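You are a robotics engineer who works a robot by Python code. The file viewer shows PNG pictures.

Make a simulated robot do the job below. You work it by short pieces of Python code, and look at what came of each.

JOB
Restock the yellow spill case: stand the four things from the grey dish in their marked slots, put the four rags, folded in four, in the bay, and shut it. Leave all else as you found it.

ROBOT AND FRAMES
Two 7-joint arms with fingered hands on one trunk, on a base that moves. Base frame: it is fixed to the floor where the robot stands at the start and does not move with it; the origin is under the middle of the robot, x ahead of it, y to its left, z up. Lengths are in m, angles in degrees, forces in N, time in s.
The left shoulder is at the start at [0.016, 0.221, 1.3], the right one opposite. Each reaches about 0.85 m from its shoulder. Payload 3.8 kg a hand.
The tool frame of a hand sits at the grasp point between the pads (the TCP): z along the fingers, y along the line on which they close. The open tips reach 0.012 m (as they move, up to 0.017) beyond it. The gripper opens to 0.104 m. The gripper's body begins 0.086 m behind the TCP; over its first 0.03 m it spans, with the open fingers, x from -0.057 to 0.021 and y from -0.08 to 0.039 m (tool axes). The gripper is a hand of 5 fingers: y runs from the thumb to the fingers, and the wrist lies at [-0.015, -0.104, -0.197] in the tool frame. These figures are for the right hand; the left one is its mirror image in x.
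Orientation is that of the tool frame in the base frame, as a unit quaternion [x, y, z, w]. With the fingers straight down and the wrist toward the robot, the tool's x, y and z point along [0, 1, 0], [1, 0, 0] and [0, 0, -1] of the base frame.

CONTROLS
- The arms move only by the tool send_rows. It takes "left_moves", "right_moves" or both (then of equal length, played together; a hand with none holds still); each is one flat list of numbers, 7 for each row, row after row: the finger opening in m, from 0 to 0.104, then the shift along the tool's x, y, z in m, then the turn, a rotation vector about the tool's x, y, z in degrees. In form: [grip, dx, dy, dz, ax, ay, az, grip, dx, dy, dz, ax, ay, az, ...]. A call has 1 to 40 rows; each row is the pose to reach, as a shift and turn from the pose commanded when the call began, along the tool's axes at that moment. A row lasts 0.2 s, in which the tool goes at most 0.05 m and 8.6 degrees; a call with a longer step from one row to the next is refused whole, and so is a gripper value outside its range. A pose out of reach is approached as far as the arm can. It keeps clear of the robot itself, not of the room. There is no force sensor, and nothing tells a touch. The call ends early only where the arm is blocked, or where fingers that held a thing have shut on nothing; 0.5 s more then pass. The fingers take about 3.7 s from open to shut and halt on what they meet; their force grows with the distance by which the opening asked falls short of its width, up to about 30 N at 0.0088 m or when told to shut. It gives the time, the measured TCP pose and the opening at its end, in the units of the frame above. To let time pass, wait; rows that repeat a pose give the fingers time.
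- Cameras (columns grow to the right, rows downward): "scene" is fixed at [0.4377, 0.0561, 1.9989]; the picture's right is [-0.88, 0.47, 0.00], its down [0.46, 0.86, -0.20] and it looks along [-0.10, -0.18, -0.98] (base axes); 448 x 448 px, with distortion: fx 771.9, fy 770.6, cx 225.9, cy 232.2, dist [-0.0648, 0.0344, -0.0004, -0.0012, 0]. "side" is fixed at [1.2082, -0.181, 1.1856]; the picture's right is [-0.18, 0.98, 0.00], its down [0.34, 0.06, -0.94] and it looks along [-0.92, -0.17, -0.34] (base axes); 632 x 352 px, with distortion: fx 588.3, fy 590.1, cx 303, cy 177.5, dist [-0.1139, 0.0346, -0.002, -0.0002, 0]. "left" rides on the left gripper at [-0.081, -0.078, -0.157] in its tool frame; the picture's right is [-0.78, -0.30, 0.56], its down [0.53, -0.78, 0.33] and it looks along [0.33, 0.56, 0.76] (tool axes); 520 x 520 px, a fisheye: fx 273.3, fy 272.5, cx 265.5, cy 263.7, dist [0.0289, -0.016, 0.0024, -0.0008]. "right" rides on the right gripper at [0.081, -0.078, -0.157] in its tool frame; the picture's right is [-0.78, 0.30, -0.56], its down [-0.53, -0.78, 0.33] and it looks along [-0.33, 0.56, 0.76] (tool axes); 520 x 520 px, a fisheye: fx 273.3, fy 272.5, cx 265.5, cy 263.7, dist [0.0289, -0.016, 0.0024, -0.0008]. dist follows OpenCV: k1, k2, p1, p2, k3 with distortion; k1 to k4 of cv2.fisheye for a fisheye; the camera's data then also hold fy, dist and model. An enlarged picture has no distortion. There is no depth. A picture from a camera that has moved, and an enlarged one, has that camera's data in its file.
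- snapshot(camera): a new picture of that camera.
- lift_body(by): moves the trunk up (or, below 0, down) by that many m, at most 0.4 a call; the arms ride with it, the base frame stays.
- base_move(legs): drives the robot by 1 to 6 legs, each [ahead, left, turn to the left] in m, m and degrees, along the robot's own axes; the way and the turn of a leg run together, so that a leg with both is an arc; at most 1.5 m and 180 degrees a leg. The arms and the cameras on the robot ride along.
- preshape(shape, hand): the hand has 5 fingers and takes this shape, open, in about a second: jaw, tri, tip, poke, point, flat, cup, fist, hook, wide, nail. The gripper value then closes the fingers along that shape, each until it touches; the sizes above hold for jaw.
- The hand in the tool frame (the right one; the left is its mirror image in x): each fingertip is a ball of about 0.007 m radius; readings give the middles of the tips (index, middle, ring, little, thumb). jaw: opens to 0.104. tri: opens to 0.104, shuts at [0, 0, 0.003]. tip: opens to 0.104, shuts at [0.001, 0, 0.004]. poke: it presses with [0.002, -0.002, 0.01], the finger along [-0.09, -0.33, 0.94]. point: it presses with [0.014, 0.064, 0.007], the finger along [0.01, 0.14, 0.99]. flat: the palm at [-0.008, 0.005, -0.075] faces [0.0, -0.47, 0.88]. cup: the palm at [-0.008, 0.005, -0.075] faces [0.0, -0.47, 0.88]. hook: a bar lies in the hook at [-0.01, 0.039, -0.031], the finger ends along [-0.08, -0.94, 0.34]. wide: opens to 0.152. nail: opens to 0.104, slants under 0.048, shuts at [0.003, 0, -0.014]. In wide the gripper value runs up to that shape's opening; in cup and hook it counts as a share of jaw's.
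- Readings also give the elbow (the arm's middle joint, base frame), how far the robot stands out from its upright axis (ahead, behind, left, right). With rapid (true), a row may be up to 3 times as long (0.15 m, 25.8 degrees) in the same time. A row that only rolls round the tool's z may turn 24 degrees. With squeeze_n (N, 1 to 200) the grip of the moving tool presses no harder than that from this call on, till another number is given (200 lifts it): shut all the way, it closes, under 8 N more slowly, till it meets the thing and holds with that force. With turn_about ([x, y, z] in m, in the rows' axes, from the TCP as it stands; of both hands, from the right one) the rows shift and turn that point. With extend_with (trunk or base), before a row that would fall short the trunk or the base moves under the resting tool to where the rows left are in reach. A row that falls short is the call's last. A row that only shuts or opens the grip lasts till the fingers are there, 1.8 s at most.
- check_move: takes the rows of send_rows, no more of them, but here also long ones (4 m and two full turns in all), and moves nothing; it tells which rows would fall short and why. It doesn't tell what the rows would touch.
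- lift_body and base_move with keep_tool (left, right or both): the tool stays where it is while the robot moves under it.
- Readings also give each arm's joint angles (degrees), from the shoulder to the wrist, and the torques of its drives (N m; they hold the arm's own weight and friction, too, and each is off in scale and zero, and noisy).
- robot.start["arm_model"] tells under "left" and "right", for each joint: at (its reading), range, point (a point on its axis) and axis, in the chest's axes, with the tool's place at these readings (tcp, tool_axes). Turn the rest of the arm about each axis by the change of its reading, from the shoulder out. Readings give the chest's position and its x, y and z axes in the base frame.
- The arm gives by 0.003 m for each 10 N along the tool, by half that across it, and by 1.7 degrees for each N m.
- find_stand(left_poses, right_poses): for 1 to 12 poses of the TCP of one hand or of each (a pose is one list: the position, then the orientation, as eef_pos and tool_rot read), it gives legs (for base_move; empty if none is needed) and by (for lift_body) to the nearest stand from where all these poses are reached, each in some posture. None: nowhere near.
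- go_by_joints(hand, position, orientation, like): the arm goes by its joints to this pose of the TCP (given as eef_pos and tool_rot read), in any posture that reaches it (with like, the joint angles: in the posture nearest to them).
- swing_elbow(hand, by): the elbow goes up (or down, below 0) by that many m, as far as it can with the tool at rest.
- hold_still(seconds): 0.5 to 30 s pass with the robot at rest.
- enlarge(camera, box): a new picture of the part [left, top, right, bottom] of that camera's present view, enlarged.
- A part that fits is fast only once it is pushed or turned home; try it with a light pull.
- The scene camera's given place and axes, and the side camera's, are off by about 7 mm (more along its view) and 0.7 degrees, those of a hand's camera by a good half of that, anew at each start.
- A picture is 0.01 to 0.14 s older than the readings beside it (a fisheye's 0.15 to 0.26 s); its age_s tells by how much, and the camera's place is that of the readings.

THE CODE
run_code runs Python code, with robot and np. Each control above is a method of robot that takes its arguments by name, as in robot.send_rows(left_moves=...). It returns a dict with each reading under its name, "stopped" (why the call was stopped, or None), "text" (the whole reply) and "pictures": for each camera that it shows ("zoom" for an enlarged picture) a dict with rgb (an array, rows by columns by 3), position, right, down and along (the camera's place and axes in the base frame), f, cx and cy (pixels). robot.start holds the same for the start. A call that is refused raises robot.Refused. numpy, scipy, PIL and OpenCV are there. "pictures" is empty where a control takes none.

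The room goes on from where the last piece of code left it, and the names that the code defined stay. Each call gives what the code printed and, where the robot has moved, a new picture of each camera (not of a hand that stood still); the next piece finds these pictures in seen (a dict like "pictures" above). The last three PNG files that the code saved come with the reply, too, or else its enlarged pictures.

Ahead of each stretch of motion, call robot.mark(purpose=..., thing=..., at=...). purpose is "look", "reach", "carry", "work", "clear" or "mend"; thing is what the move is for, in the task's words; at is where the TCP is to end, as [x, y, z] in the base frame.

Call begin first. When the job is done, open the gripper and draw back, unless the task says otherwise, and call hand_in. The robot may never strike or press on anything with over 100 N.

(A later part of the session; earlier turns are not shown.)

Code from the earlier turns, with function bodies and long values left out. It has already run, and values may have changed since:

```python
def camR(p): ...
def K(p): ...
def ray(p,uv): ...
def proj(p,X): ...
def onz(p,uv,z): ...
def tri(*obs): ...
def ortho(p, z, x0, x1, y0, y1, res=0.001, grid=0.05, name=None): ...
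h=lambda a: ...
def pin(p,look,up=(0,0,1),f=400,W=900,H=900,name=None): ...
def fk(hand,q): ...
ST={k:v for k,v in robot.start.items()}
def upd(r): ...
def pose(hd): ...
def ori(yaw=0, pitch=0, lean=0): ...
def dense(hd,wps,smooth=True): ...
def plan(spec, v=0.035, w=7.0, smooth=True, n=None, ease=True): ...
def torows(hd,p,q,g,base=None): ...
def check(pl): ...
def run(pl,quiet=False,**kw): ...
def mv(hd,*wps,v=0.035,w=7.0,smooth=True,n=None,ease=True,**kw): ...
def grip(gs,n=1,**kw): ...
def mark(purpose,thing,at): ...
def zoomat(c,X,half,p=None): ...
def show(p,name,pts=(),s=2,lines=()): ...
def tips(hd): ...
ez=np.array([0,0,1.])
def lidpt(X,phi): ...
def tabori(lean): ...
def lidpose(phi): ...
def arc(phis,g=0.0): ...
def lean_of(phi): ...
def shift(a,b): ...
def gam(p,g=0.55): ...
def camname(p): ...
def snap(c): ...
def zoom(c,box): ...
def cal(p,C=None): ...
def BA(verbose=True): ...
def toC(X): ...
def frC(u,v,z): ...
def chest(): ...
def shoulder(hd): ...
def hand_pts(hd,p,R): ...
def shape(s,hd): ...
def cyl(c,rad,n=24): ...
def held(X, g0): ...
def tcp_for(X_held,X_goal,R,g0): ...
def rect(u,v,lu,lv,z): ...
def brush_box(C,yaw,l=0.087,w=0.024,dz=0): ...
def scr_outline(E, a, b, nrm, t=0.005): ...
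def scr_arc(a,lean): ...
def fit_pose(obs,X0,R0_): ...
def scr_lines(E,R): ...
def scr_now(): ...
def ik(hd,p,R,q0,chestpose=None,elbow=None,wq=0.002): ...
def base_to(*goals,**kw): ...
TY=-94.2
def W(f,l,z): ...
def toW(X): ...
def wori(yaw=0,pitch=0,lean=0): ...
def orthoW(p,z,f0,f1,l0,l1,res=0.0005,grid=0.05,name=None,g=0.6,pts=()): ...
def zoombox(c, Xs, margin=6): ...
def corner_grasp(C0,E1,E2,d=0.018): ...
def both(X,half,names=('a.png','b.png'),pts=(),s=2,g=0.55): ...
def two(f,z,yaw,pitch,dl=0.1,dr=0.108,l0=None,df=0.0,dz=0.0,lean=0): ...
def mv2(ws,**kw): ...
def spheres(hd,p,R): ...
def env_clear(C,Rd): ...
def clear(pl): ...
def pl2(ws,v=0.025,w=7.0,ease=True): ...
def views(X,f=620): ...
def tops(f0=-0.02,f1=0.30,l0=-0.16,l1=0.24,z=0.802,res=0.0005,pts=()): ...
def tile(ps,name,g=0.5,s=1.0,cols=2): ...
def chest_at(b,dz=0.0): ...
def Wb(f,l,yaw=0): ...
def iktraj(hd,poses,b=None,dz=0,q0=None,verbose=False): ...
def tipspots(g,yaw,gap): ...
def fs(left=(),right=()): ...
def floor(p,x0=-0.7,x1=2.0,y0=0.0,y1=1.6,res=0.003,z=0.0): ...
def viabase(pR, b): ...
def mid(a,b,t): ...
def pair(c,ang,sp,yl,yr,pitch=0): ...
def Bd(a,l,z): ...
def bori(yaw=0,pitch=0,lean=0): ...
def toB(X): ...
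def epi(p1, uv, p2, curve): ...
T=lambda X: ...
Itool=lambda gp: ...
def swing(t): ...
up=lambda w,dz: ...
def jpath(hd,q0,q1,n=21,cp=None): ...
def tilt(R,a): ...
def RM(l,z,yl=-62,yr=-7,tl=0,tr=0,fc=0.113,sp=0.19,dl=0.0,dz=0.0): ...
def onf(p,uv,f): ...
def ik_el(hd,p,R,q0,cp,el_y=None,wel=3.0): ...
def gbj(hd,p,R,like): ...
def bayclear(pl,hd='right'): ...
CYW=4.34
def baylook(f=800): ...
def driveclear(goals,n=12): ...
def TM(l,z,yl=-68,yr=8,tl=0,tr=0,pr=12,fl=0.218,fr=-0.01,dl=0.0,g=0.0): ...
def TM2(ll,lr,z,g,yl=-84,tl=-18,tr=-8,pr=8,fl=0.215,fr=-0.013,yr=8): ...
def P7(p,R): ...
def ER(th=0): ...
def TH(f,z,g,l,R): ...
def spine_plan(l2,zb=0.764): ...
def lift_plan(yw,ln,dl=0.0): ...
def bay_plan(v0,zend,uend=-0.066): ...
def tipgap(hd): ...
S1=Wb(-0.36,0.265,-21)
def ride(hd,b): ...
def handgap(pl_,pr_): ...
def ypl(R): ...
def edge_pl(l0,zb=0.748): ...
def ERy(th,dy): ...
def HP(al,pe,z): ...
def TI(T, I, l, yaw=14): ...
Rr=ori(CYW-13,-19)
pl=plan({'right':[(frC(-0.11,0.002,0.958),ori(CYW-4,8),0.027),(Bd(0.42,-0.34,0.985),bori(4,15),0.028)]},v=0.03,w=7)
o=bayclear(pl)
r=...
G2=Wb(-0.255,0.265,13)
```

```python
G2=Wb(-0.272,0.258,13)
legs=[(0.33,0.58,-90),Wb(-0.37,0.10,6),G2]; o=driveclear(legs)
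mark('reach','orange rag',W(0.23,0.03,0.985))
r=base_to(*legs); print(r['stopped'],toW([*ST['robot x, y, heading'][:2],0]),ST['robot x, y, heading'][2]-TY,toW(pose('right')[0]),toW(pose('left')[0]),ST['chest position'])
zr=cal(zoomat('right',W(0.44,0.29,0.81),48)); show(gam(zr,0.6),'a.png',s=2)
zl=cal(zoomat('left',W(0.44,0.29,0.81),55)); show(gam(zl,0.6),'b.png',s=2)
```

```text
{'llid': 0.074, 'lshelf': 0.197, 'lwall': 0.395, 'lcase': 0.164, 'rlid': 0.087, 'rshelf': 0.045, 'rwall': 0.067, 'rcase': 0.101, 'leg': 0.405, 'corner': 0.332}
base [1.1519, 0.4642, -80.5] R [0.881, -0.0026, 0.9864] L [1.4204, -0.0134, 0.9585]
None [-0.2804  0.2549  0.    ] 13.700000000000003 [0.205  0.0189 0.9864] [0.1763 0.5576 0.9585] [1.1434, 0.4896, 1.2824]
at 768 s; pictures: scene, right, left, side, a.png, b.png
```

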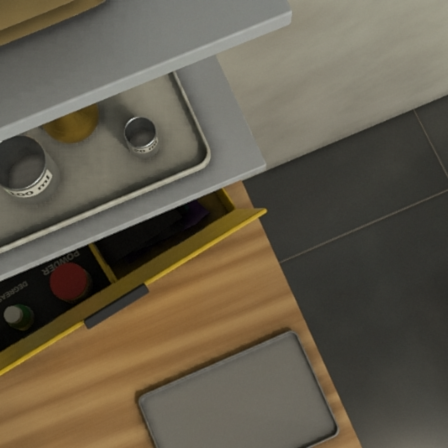

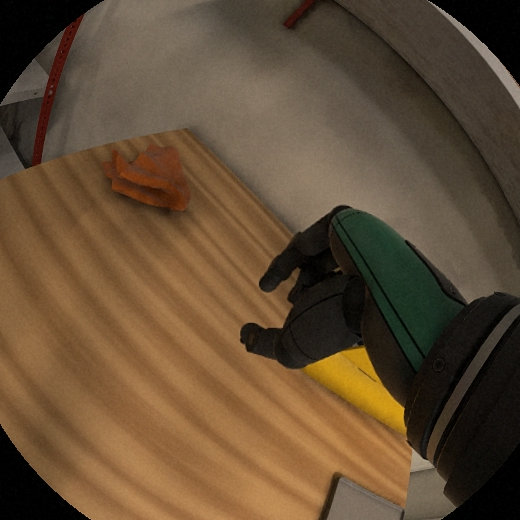

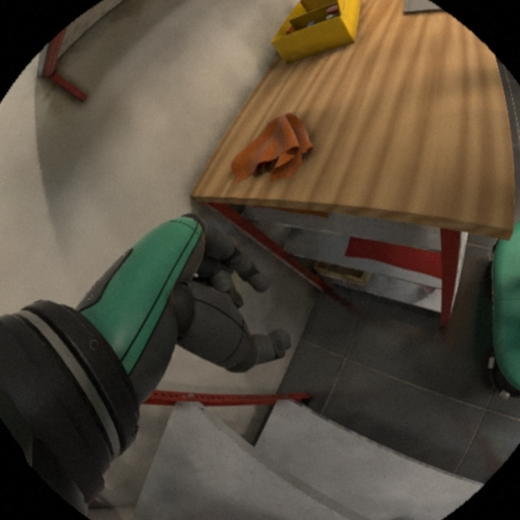

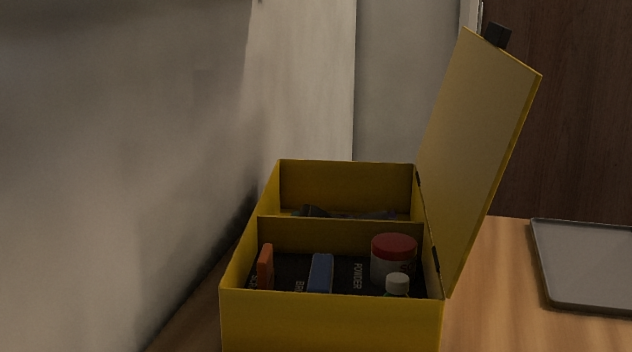

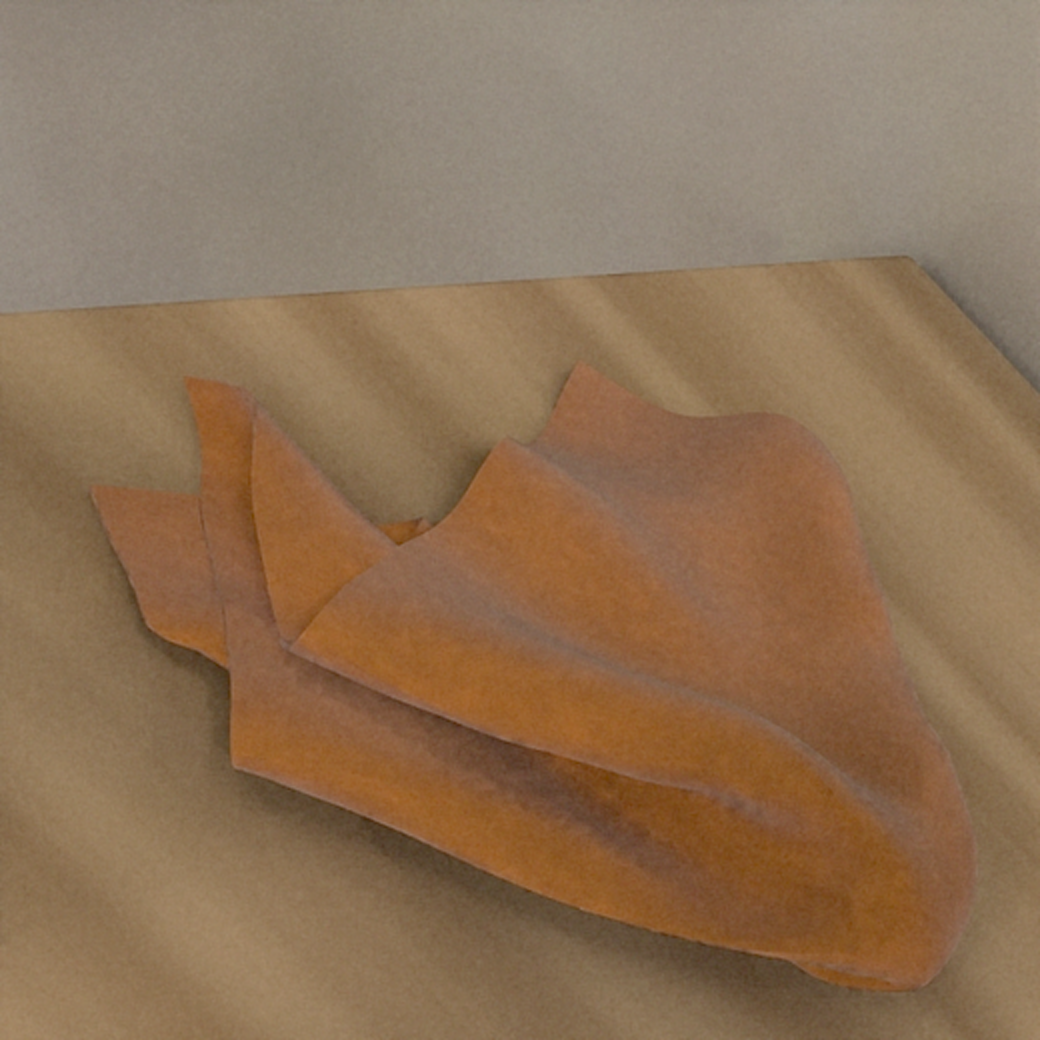

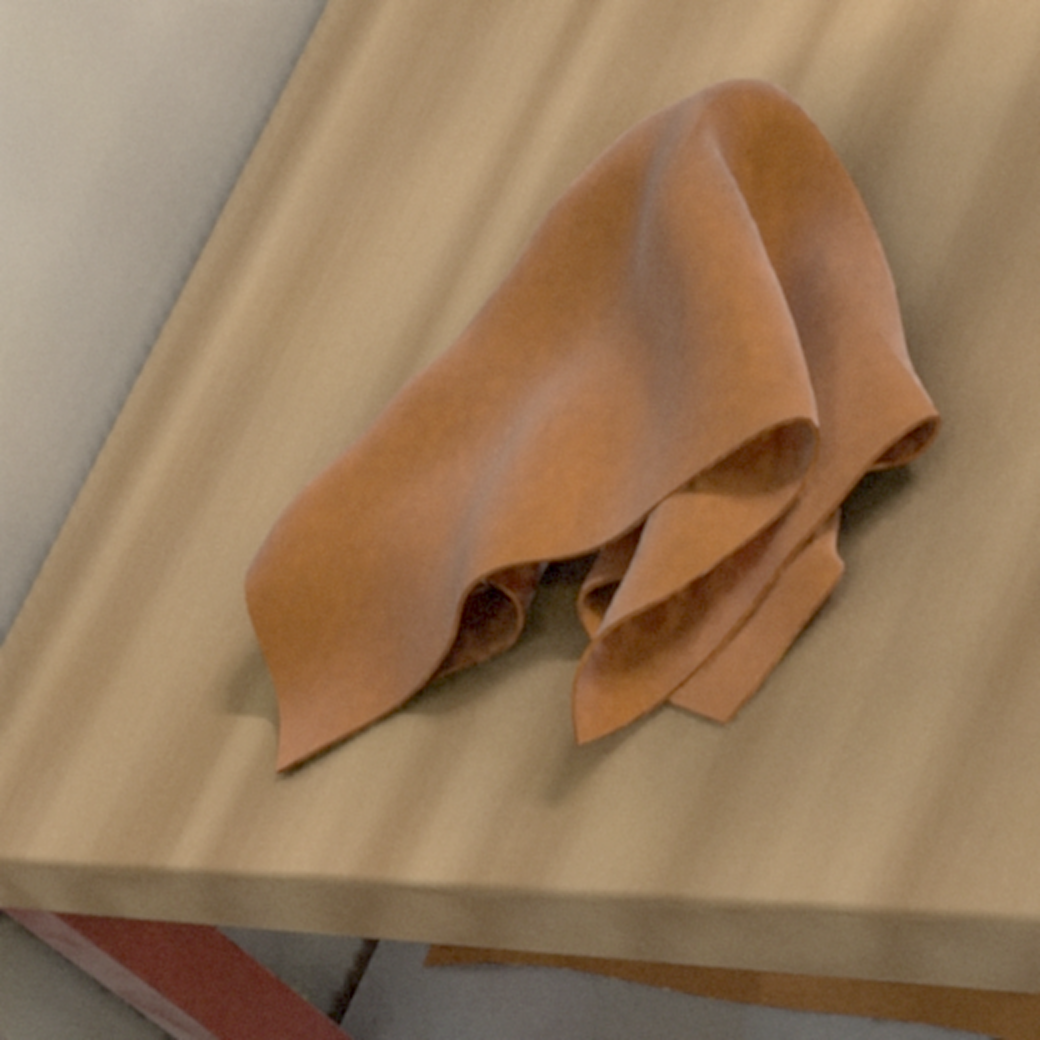

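```python
for nm,a,b in [('P2',(188,378),(579,744)),('Q',(258,408),(597,637)),('near fold',(290,648),(815,425)),('low fold',(234,767),(938,417)),('P3',(93,488),(730,721)),('P1',(581,364),(280,771))]:
    X,res=tri((zr,h(a)),(zl,h(b))); print(nm,toW(X),res)
cur=[(579,744),(620,725),(670,698),(720,645),(770,588),(830,515),(880,455),(938,417)]
for a in [(197,415),(202,460),(200,500),(210,560),(225,630),(232,700)]:
    X,res=epi(zr,a,zl,cur); print('low edge',a,toW(X),res)
cur=[(579,744),(574,700),(580,665),(597,637),(640,610),(700,575),(760,535),(800,495)]
for a in [(215,382),(240,388),(252,450),(255,510),(270,590)]:
    X,res=epi(zr,a,zl,cur); print('top edge',a,toW(X),res)
zl2=cal(zoomat('left',W(0.385,0.325,0.815),24)); show(gam(zl2,0.6),'b.png',s=2)
zr2=cal(zoomat('right',W(0.385,0.325,0.815),22)); show(gam(zr2,0.6),'a.png',s=2)
print(toW(zl['position']),toW(zr['position']))
```

```text
P2 [0.389  0.3466 0.8159] [0.0002 0.0002]
Q [0.3851 0.3277 0.8271] [0.0004 0.0004]
near fold [0.3492 0.2774 0.8261] [0.0018 0.0018]
low fold [0.3311 0.2661 0.8128] [0.0013 0.0013]
P3 [0.3604 0.3335 0.8053] [0.0001 0.0001]
P1 [0.4967 0.3479 0.8082] [0. 0.]
low edge (197, 415) [0.3868 0.3409 0.8124] [0.0001 0.0001]
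low edge (202, 460) [0.3826 0.3335 0.8088] [0. 0.]
low edge (200, 500) [0.3754 0.3255 0.8078] [0. 0.]
low edge (210, 560) [0.3635 0.31   0.8102] [0. 0.]
low edge (225, 630) [0.3498 0.2917 0.8142] [0. 0.]
low edge (232, 700) [0.3365 0.2754 0.8171] [0.0001 0.0001]
top edge (215, 382) [0.3903 0.3422 0.8187] [0. 0.]
top edge (240, 388) [0.391  0.3377 0.8215] [0. 0.]
top edge (252, 450) [0.3766 0.3194 0.8259] [0.0001 0.0001]
top edge (255, 510) [0.3692 0.3091 0.8223] [0. 0.]
top edge (270, 590) [0.3616 0.2953 0.8178] [0. 0.]
[0.0555 0.5602 1.1166] [0.0662 0.0593 1.1171]
at 768 s; pictures: b.png, a.png
```

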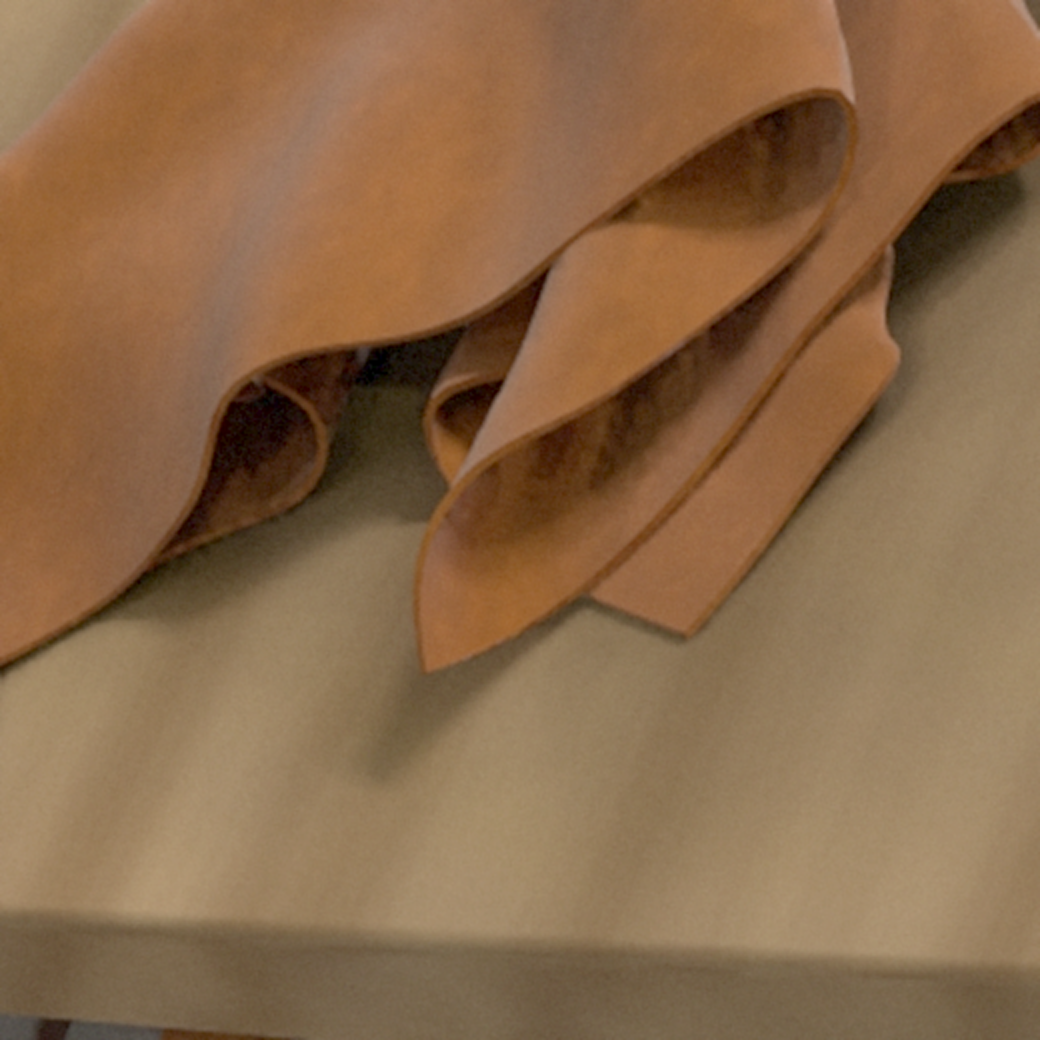

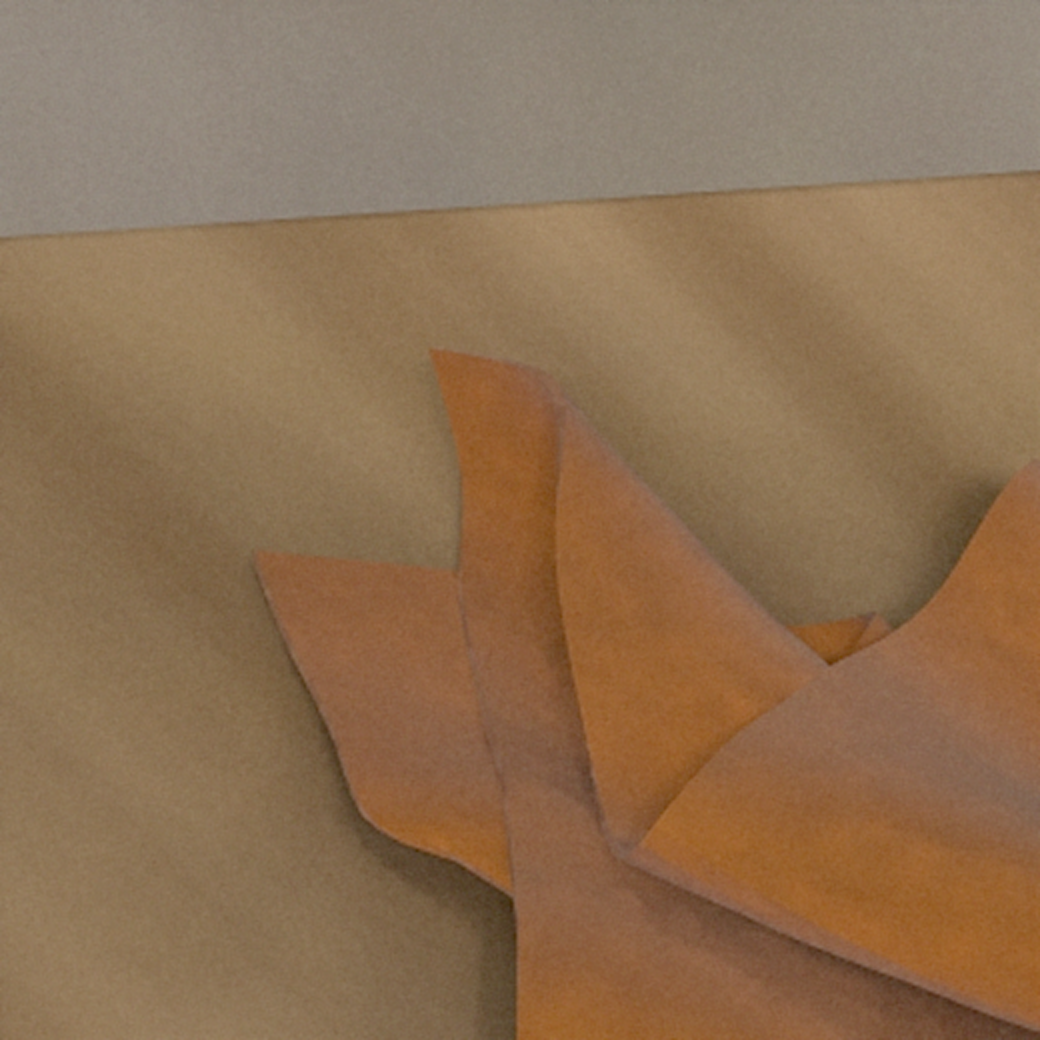

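```python
RO=wori(-2,6,-15); cO=W(0.3905,0.3305,0.8195)
pl=plan({'right':[(W(0.30,0.20,0.935),wori(8,12,-8),0.026),(W(0.378,0.315,0.875),RO,0.025),(cO+ez*0.028,RO,0.025)]},v=[0.04,0.035,0.018],w=7)
p_=plan({'right':[(W(0.30,0.20,0.935),wori(8,12,-8),0.026),(cO,RO,0.025)]},v=0.04)
clear(pl); r=check(pl); r2=check(p_)
if 'every row' in r['text'] and 'every row' in r2['text']:
    mark('reach','orange rag',cO)
    r=run(pl); T=tips('right'); print(toW(T)[[0,4]])
    zr=cal(zoomat('right',cO,55)); show(gam(zr,0.6),'a.png',s=2,pts=[T[0]-ez*0.028,T[4]-ez*0.028])
    zl=cal(zoomat('left',cO+ez*0.01,24)); show(gam(zl,0.6),'b.png',s=2,pts=[T[0]-ez*0.028,T[4]-ez*0.028,T[0],T[4]])
```

```text
clear {'lid': 0.123, 'shelf': 0.164, 'wall': 0.221, 'case': 0.203, 'hands': 0.145}
every row is in reach
right fingertips at the last pose, as now bent (base frame): [[1.179, -0.233, 0.845], [1.162, -0.202, 0.89], [1.144, -0.195, 0.893], [1.131, -0.192, 0.896], [1.184, -0.19, 0.842]]
every row is in reach
right fingertips at the last pose, as now bent (base frame): [[1.179, -0.233, 0.817], [1.162, -0.202, 0.862], [1.144, -0.195, 0.865], [1.131, -0.192, 0.868], [1.184, -0.19, 0.814]]
right rows 13 at [ 1.1809 -0.2115  0.847 ] err mm [ 2.7 -1.1 -0.5] deg 0.1 grip 0.0259 elbow [0.9699, 0.199, 1.084] q [44.5, 3.4, -35.8, 47.6, 2.2, -43.9, 55.7]
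[[0.4123 0.3334 0.8454]
 [0.3721 0.3351 0.8423]]
at 771 s; pictures: scene, right, side, a.png, b.png
```

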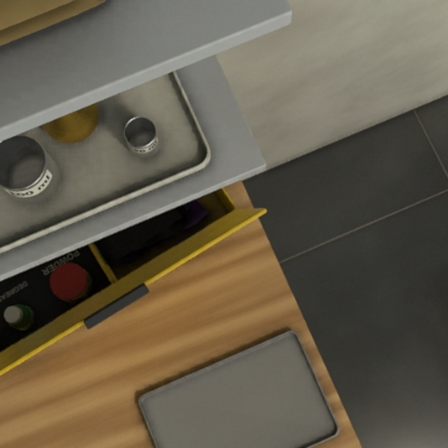

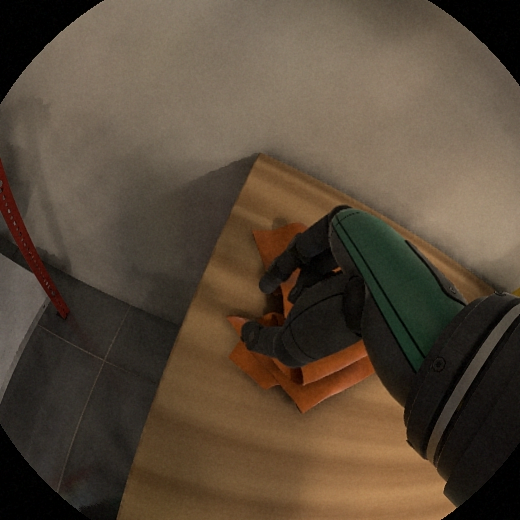

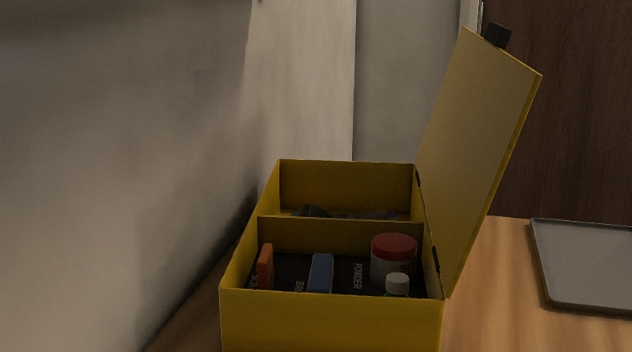

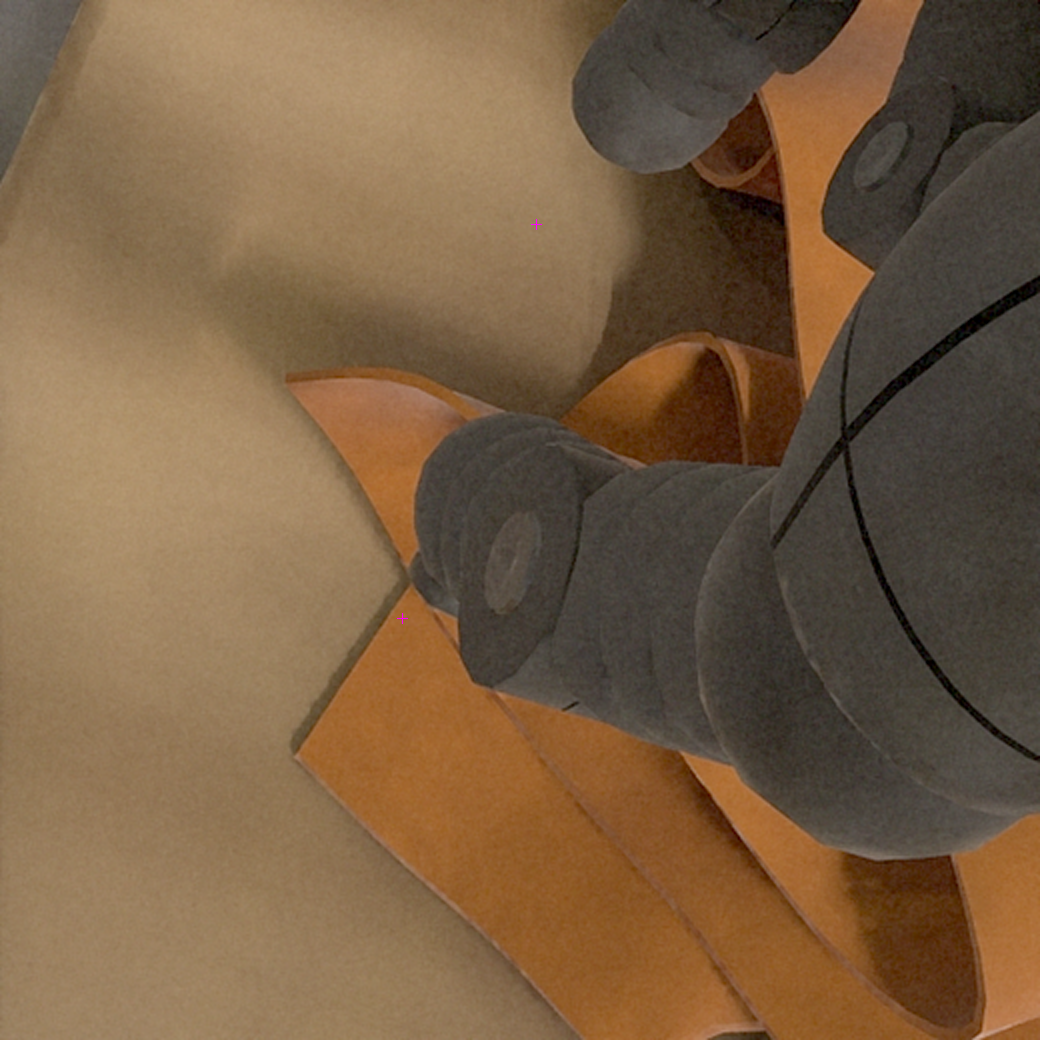

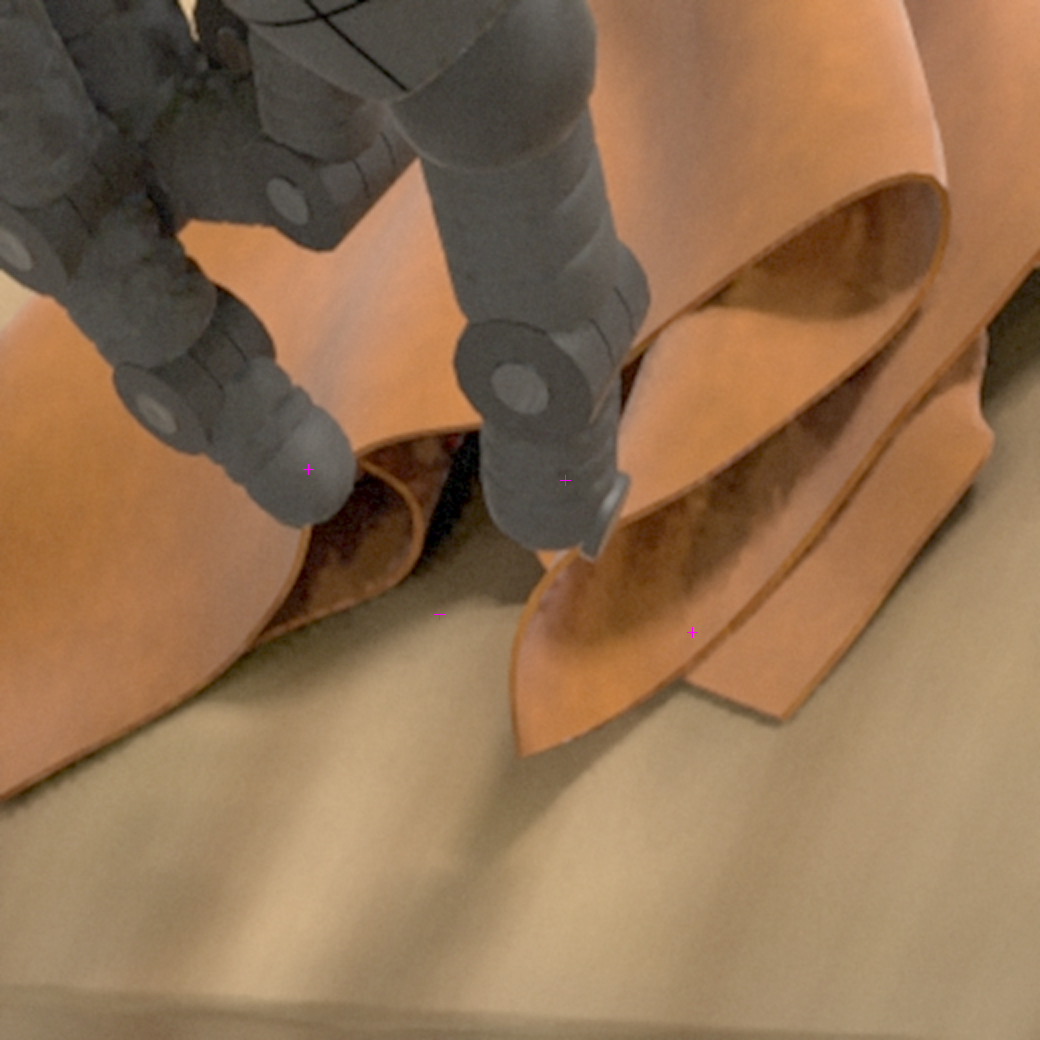

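```python
X,res=tri((zr,h((287,379))),(zl,h((524,756)))); print(toW(X),res); P2=toW(X)
X,res=tri((zr,h((295,754))),(zl,h((786,718)))); print(toW(X),res)
cO=W(P2[0]+0.001,P2[1]-0.0195,0.8195)
r=run(plan({'right':[(cO,RO,0.025)]},v=0.009)); T=tips('right'); print(toW(T)[[0,4]])
zr=cal(zoomat('right',cO,50)); show(gam(zr,0.6),'a.png',s=2)
zl=cal(zoomat('left',cO,20)); show(gam(zl,0.6),'b.png',s=2)
```

```text
[0.39   0.3517 0.814 ] [0.0007 0.0007]
[0.362  0.3394 0.8037] [0.0005 0.0005]
right rows 5 at [ 1.1799 -0.2113  0.8194] err mm [ 0.1 -0.3 -0.1] deg 0.1 grip 0.0259 elbow [0.9811, 0.1971, 1.0881] q [45.6, 1.3, -35.9, 39.6, 0.8, -38.0, 56.7]
[[0.4122 0.3324 0.8178]
 [0.372  0.334  0.8147]]
at 773 s; pictures: scene, right, side, a.png, b.png
```

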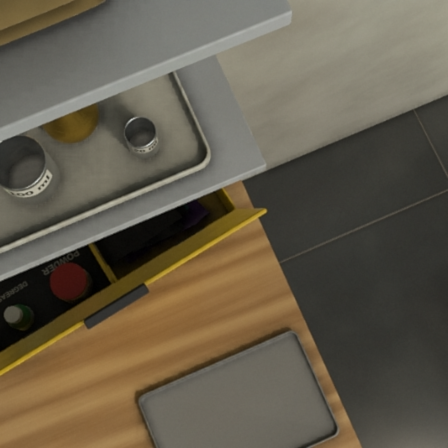

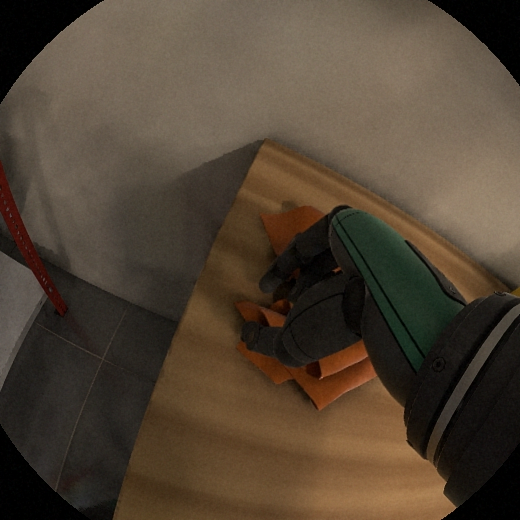

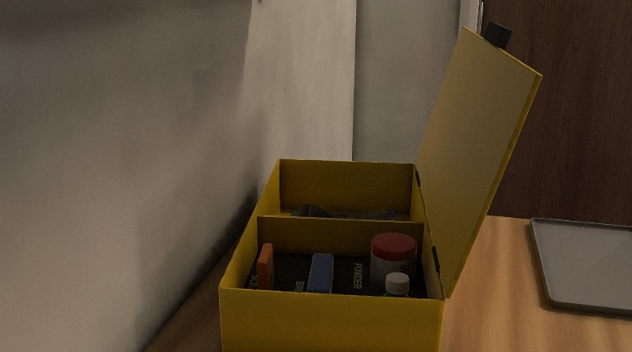

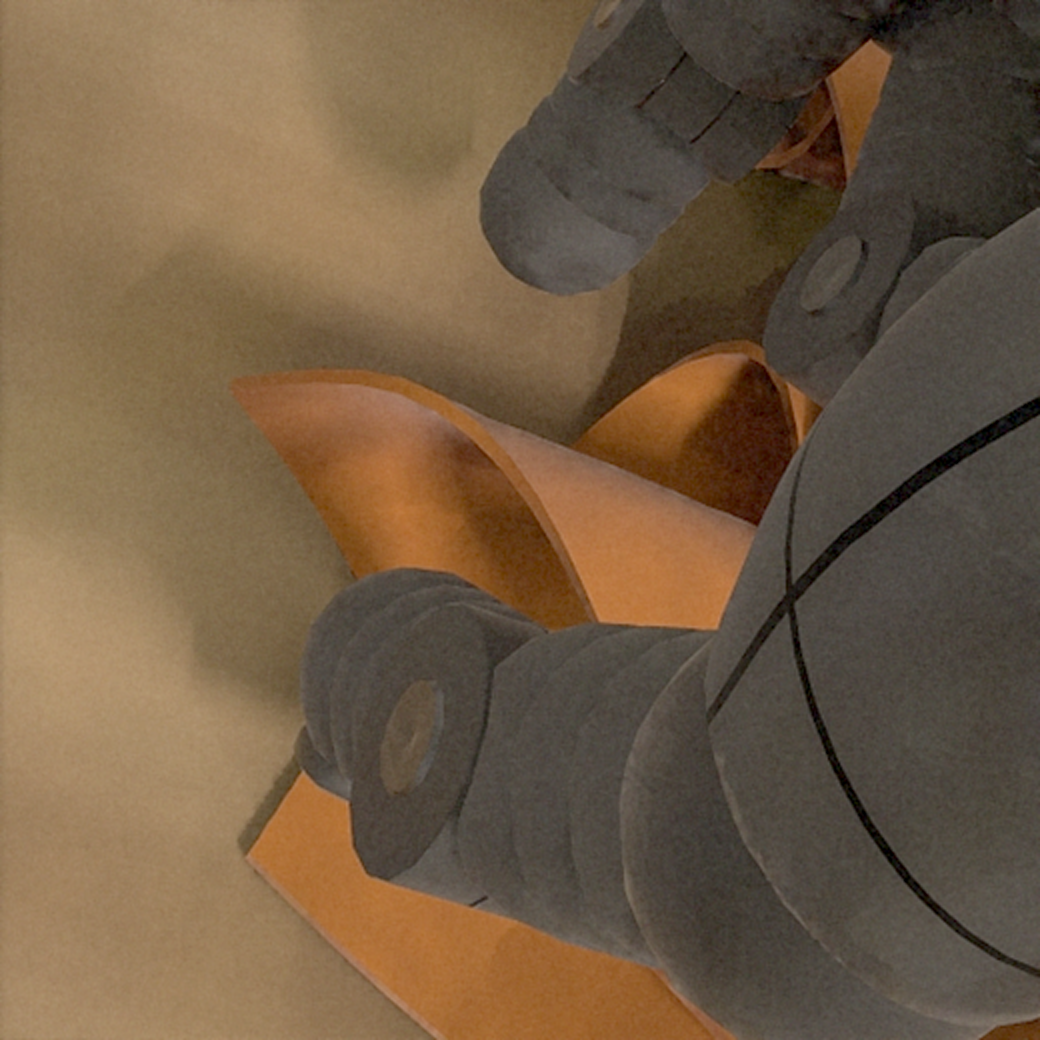

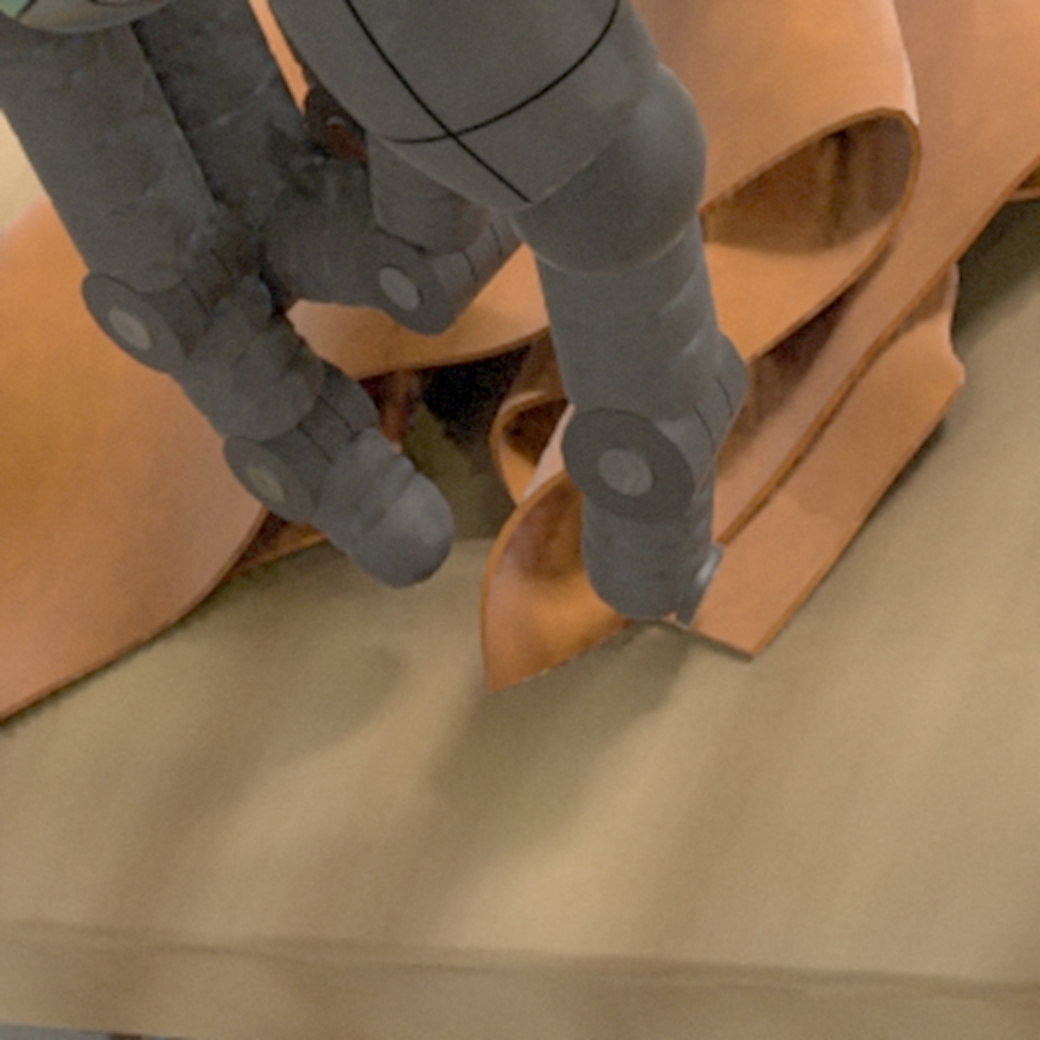

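```python
r=grip({'right':0.0},squeeze_n=6); print(tipgap('right'),toW(tips('right'))[[0,4]])
zr=cal(zoomat('right',cO,50)); show(gam(zr,0.6),'a.png',s=2)
zl=cal(zoomat('left',cO,20)); show(gam(zl,0.6),'b.png',s=2)
```

```text
{'right': 0.0}
0.0141 [[0.3985 0.3352 0.8156]
 [0.3846 0.3336 0.8139]]
at 774 s; pictures: scene, right, side, a.png, b.png
```

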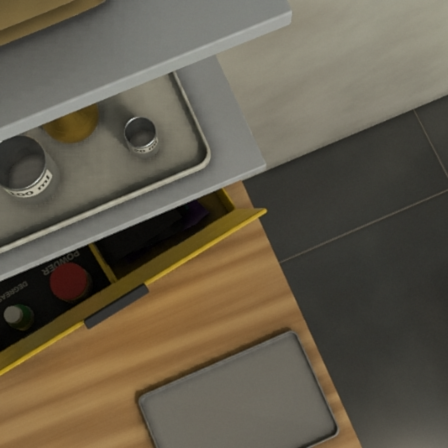

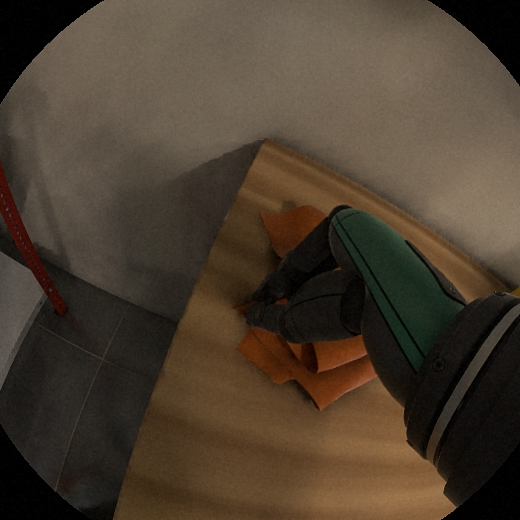

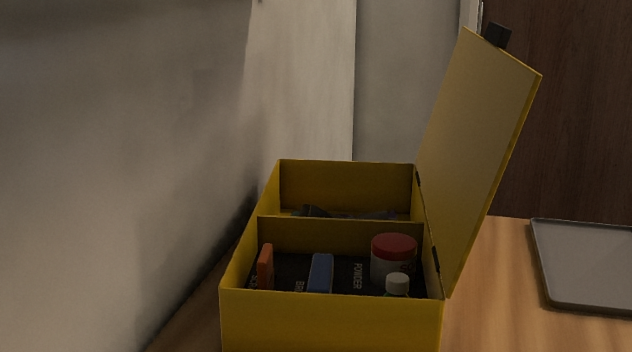

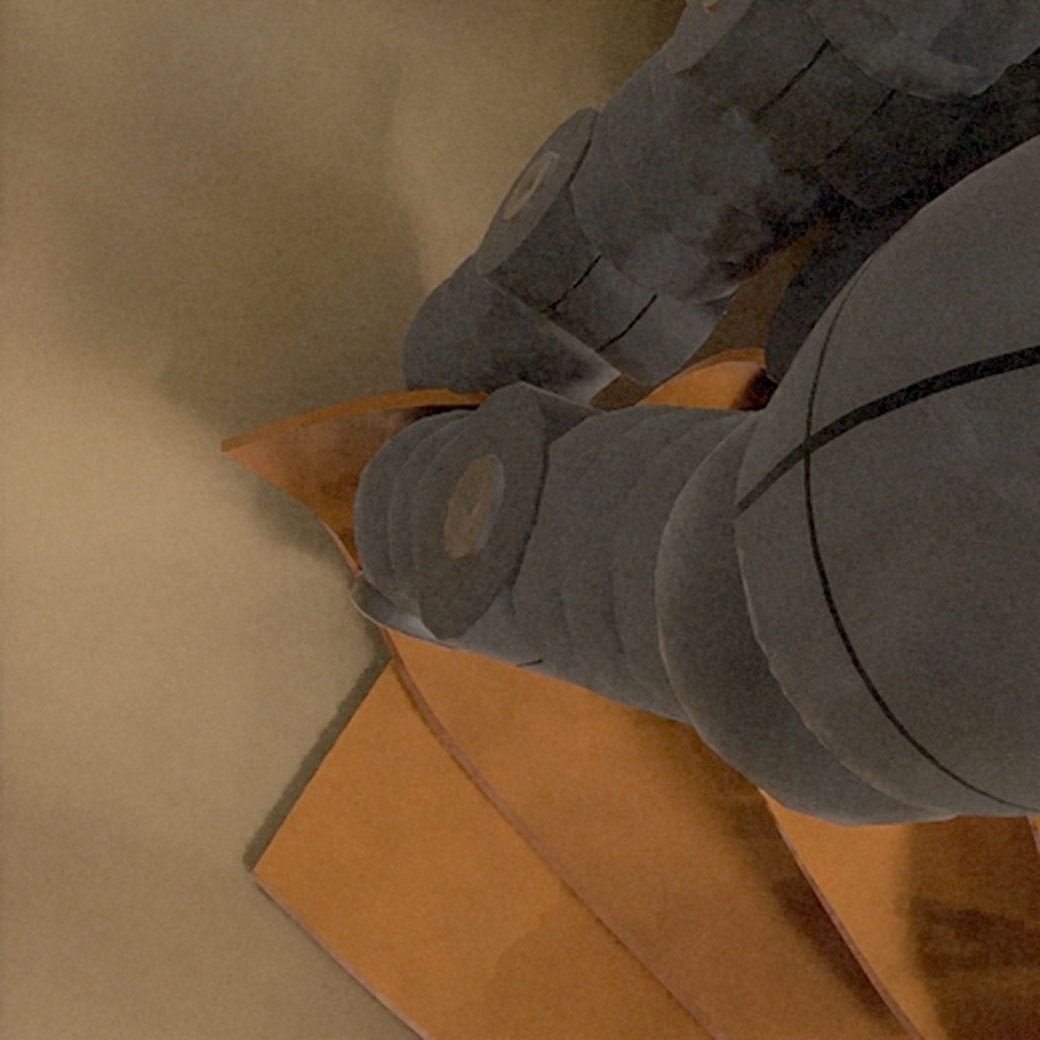

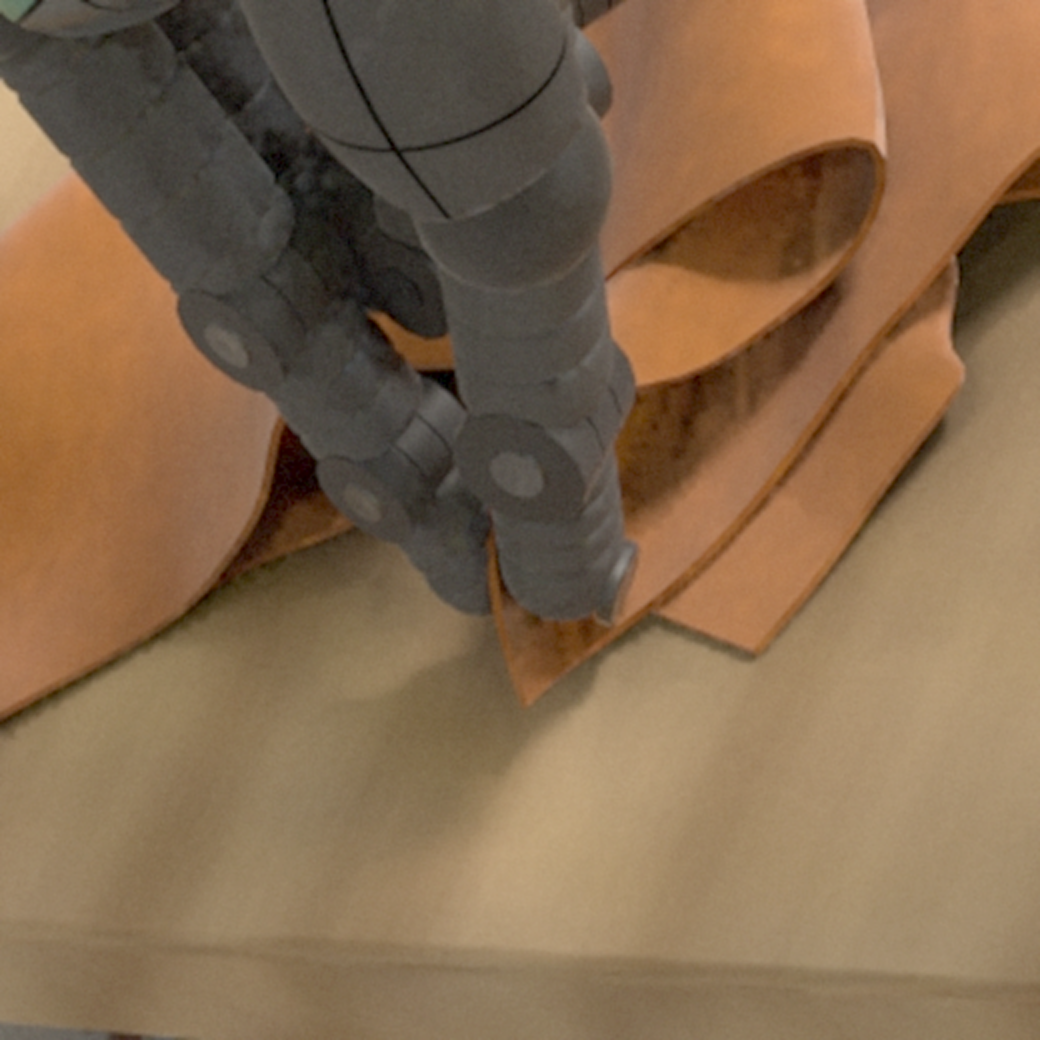

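```python
pl=plan({'right':[(W(0.384,0.333,0.84),wori(0,6,-13),0.0),(W(0.33,0.325,0.872),wori(10,8,-8),0.0),(W(0.16,0.275,0.878),wori(25,12,0),0.0)]},v=[0.012,0.02,0.028])
clear(pl); r=check(pl)
o,e,m=iktraj('right',[(W(0.16,0.275,0.878),wori(25,12,0))],S1); print(e,m)
o,e,m=iktraj('left',[pose('left')],S1); print(e,m,toW(o[0][1][3]))
if 'every row' in r['text']:
    mark('work','orange rag',W(0.16,0.275,0.878))
    r=run(pl); print(tipgap('right'))
    zr=cal(zoomat('right',W(0.36,0.27,0.81),85)); show(gam(zr,0.6),'a.png',s=2)
    zl=cal(zoomat('left',W(0.33,0.26,0.81),80)); show(gam(zl,0.6),'b.png',s=2)
```

```text
clear {'lid': 0.347, 'shelf': 0.186, 'wall': 0.221, 'case': 0.368, 'hands': 0.125}
every row is in reach
right fingertips at the last pose, as now bent (base frame): [[1.143, 0.018, 0.874], [1.127, 0.033, 0.923], [1.11, 0.032, 0.93], [1.098, 0.03, 0.937], [1.137, 0.029, 0.872]]
0.0 [108.  23.  81.  70. 143.  71. 151.]
0.0 [ 53.  66. 115.  42.  94.  42. 136.] [-0.2154  0.6699  1.078 ]
right rows 13 at [1.1392 0.0234 0.8773] err mm [-0.5 -0.1 -0.7] deg 0.4 grip 0.0 elbow [0.7981, 0.331, 1.036] q [10.3, 34.6, -44.2, 117.0, -3.1, -59.6, 46.4]
0.0121
at 778 s; pictures: scene, right, side, a.png, b.png
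```

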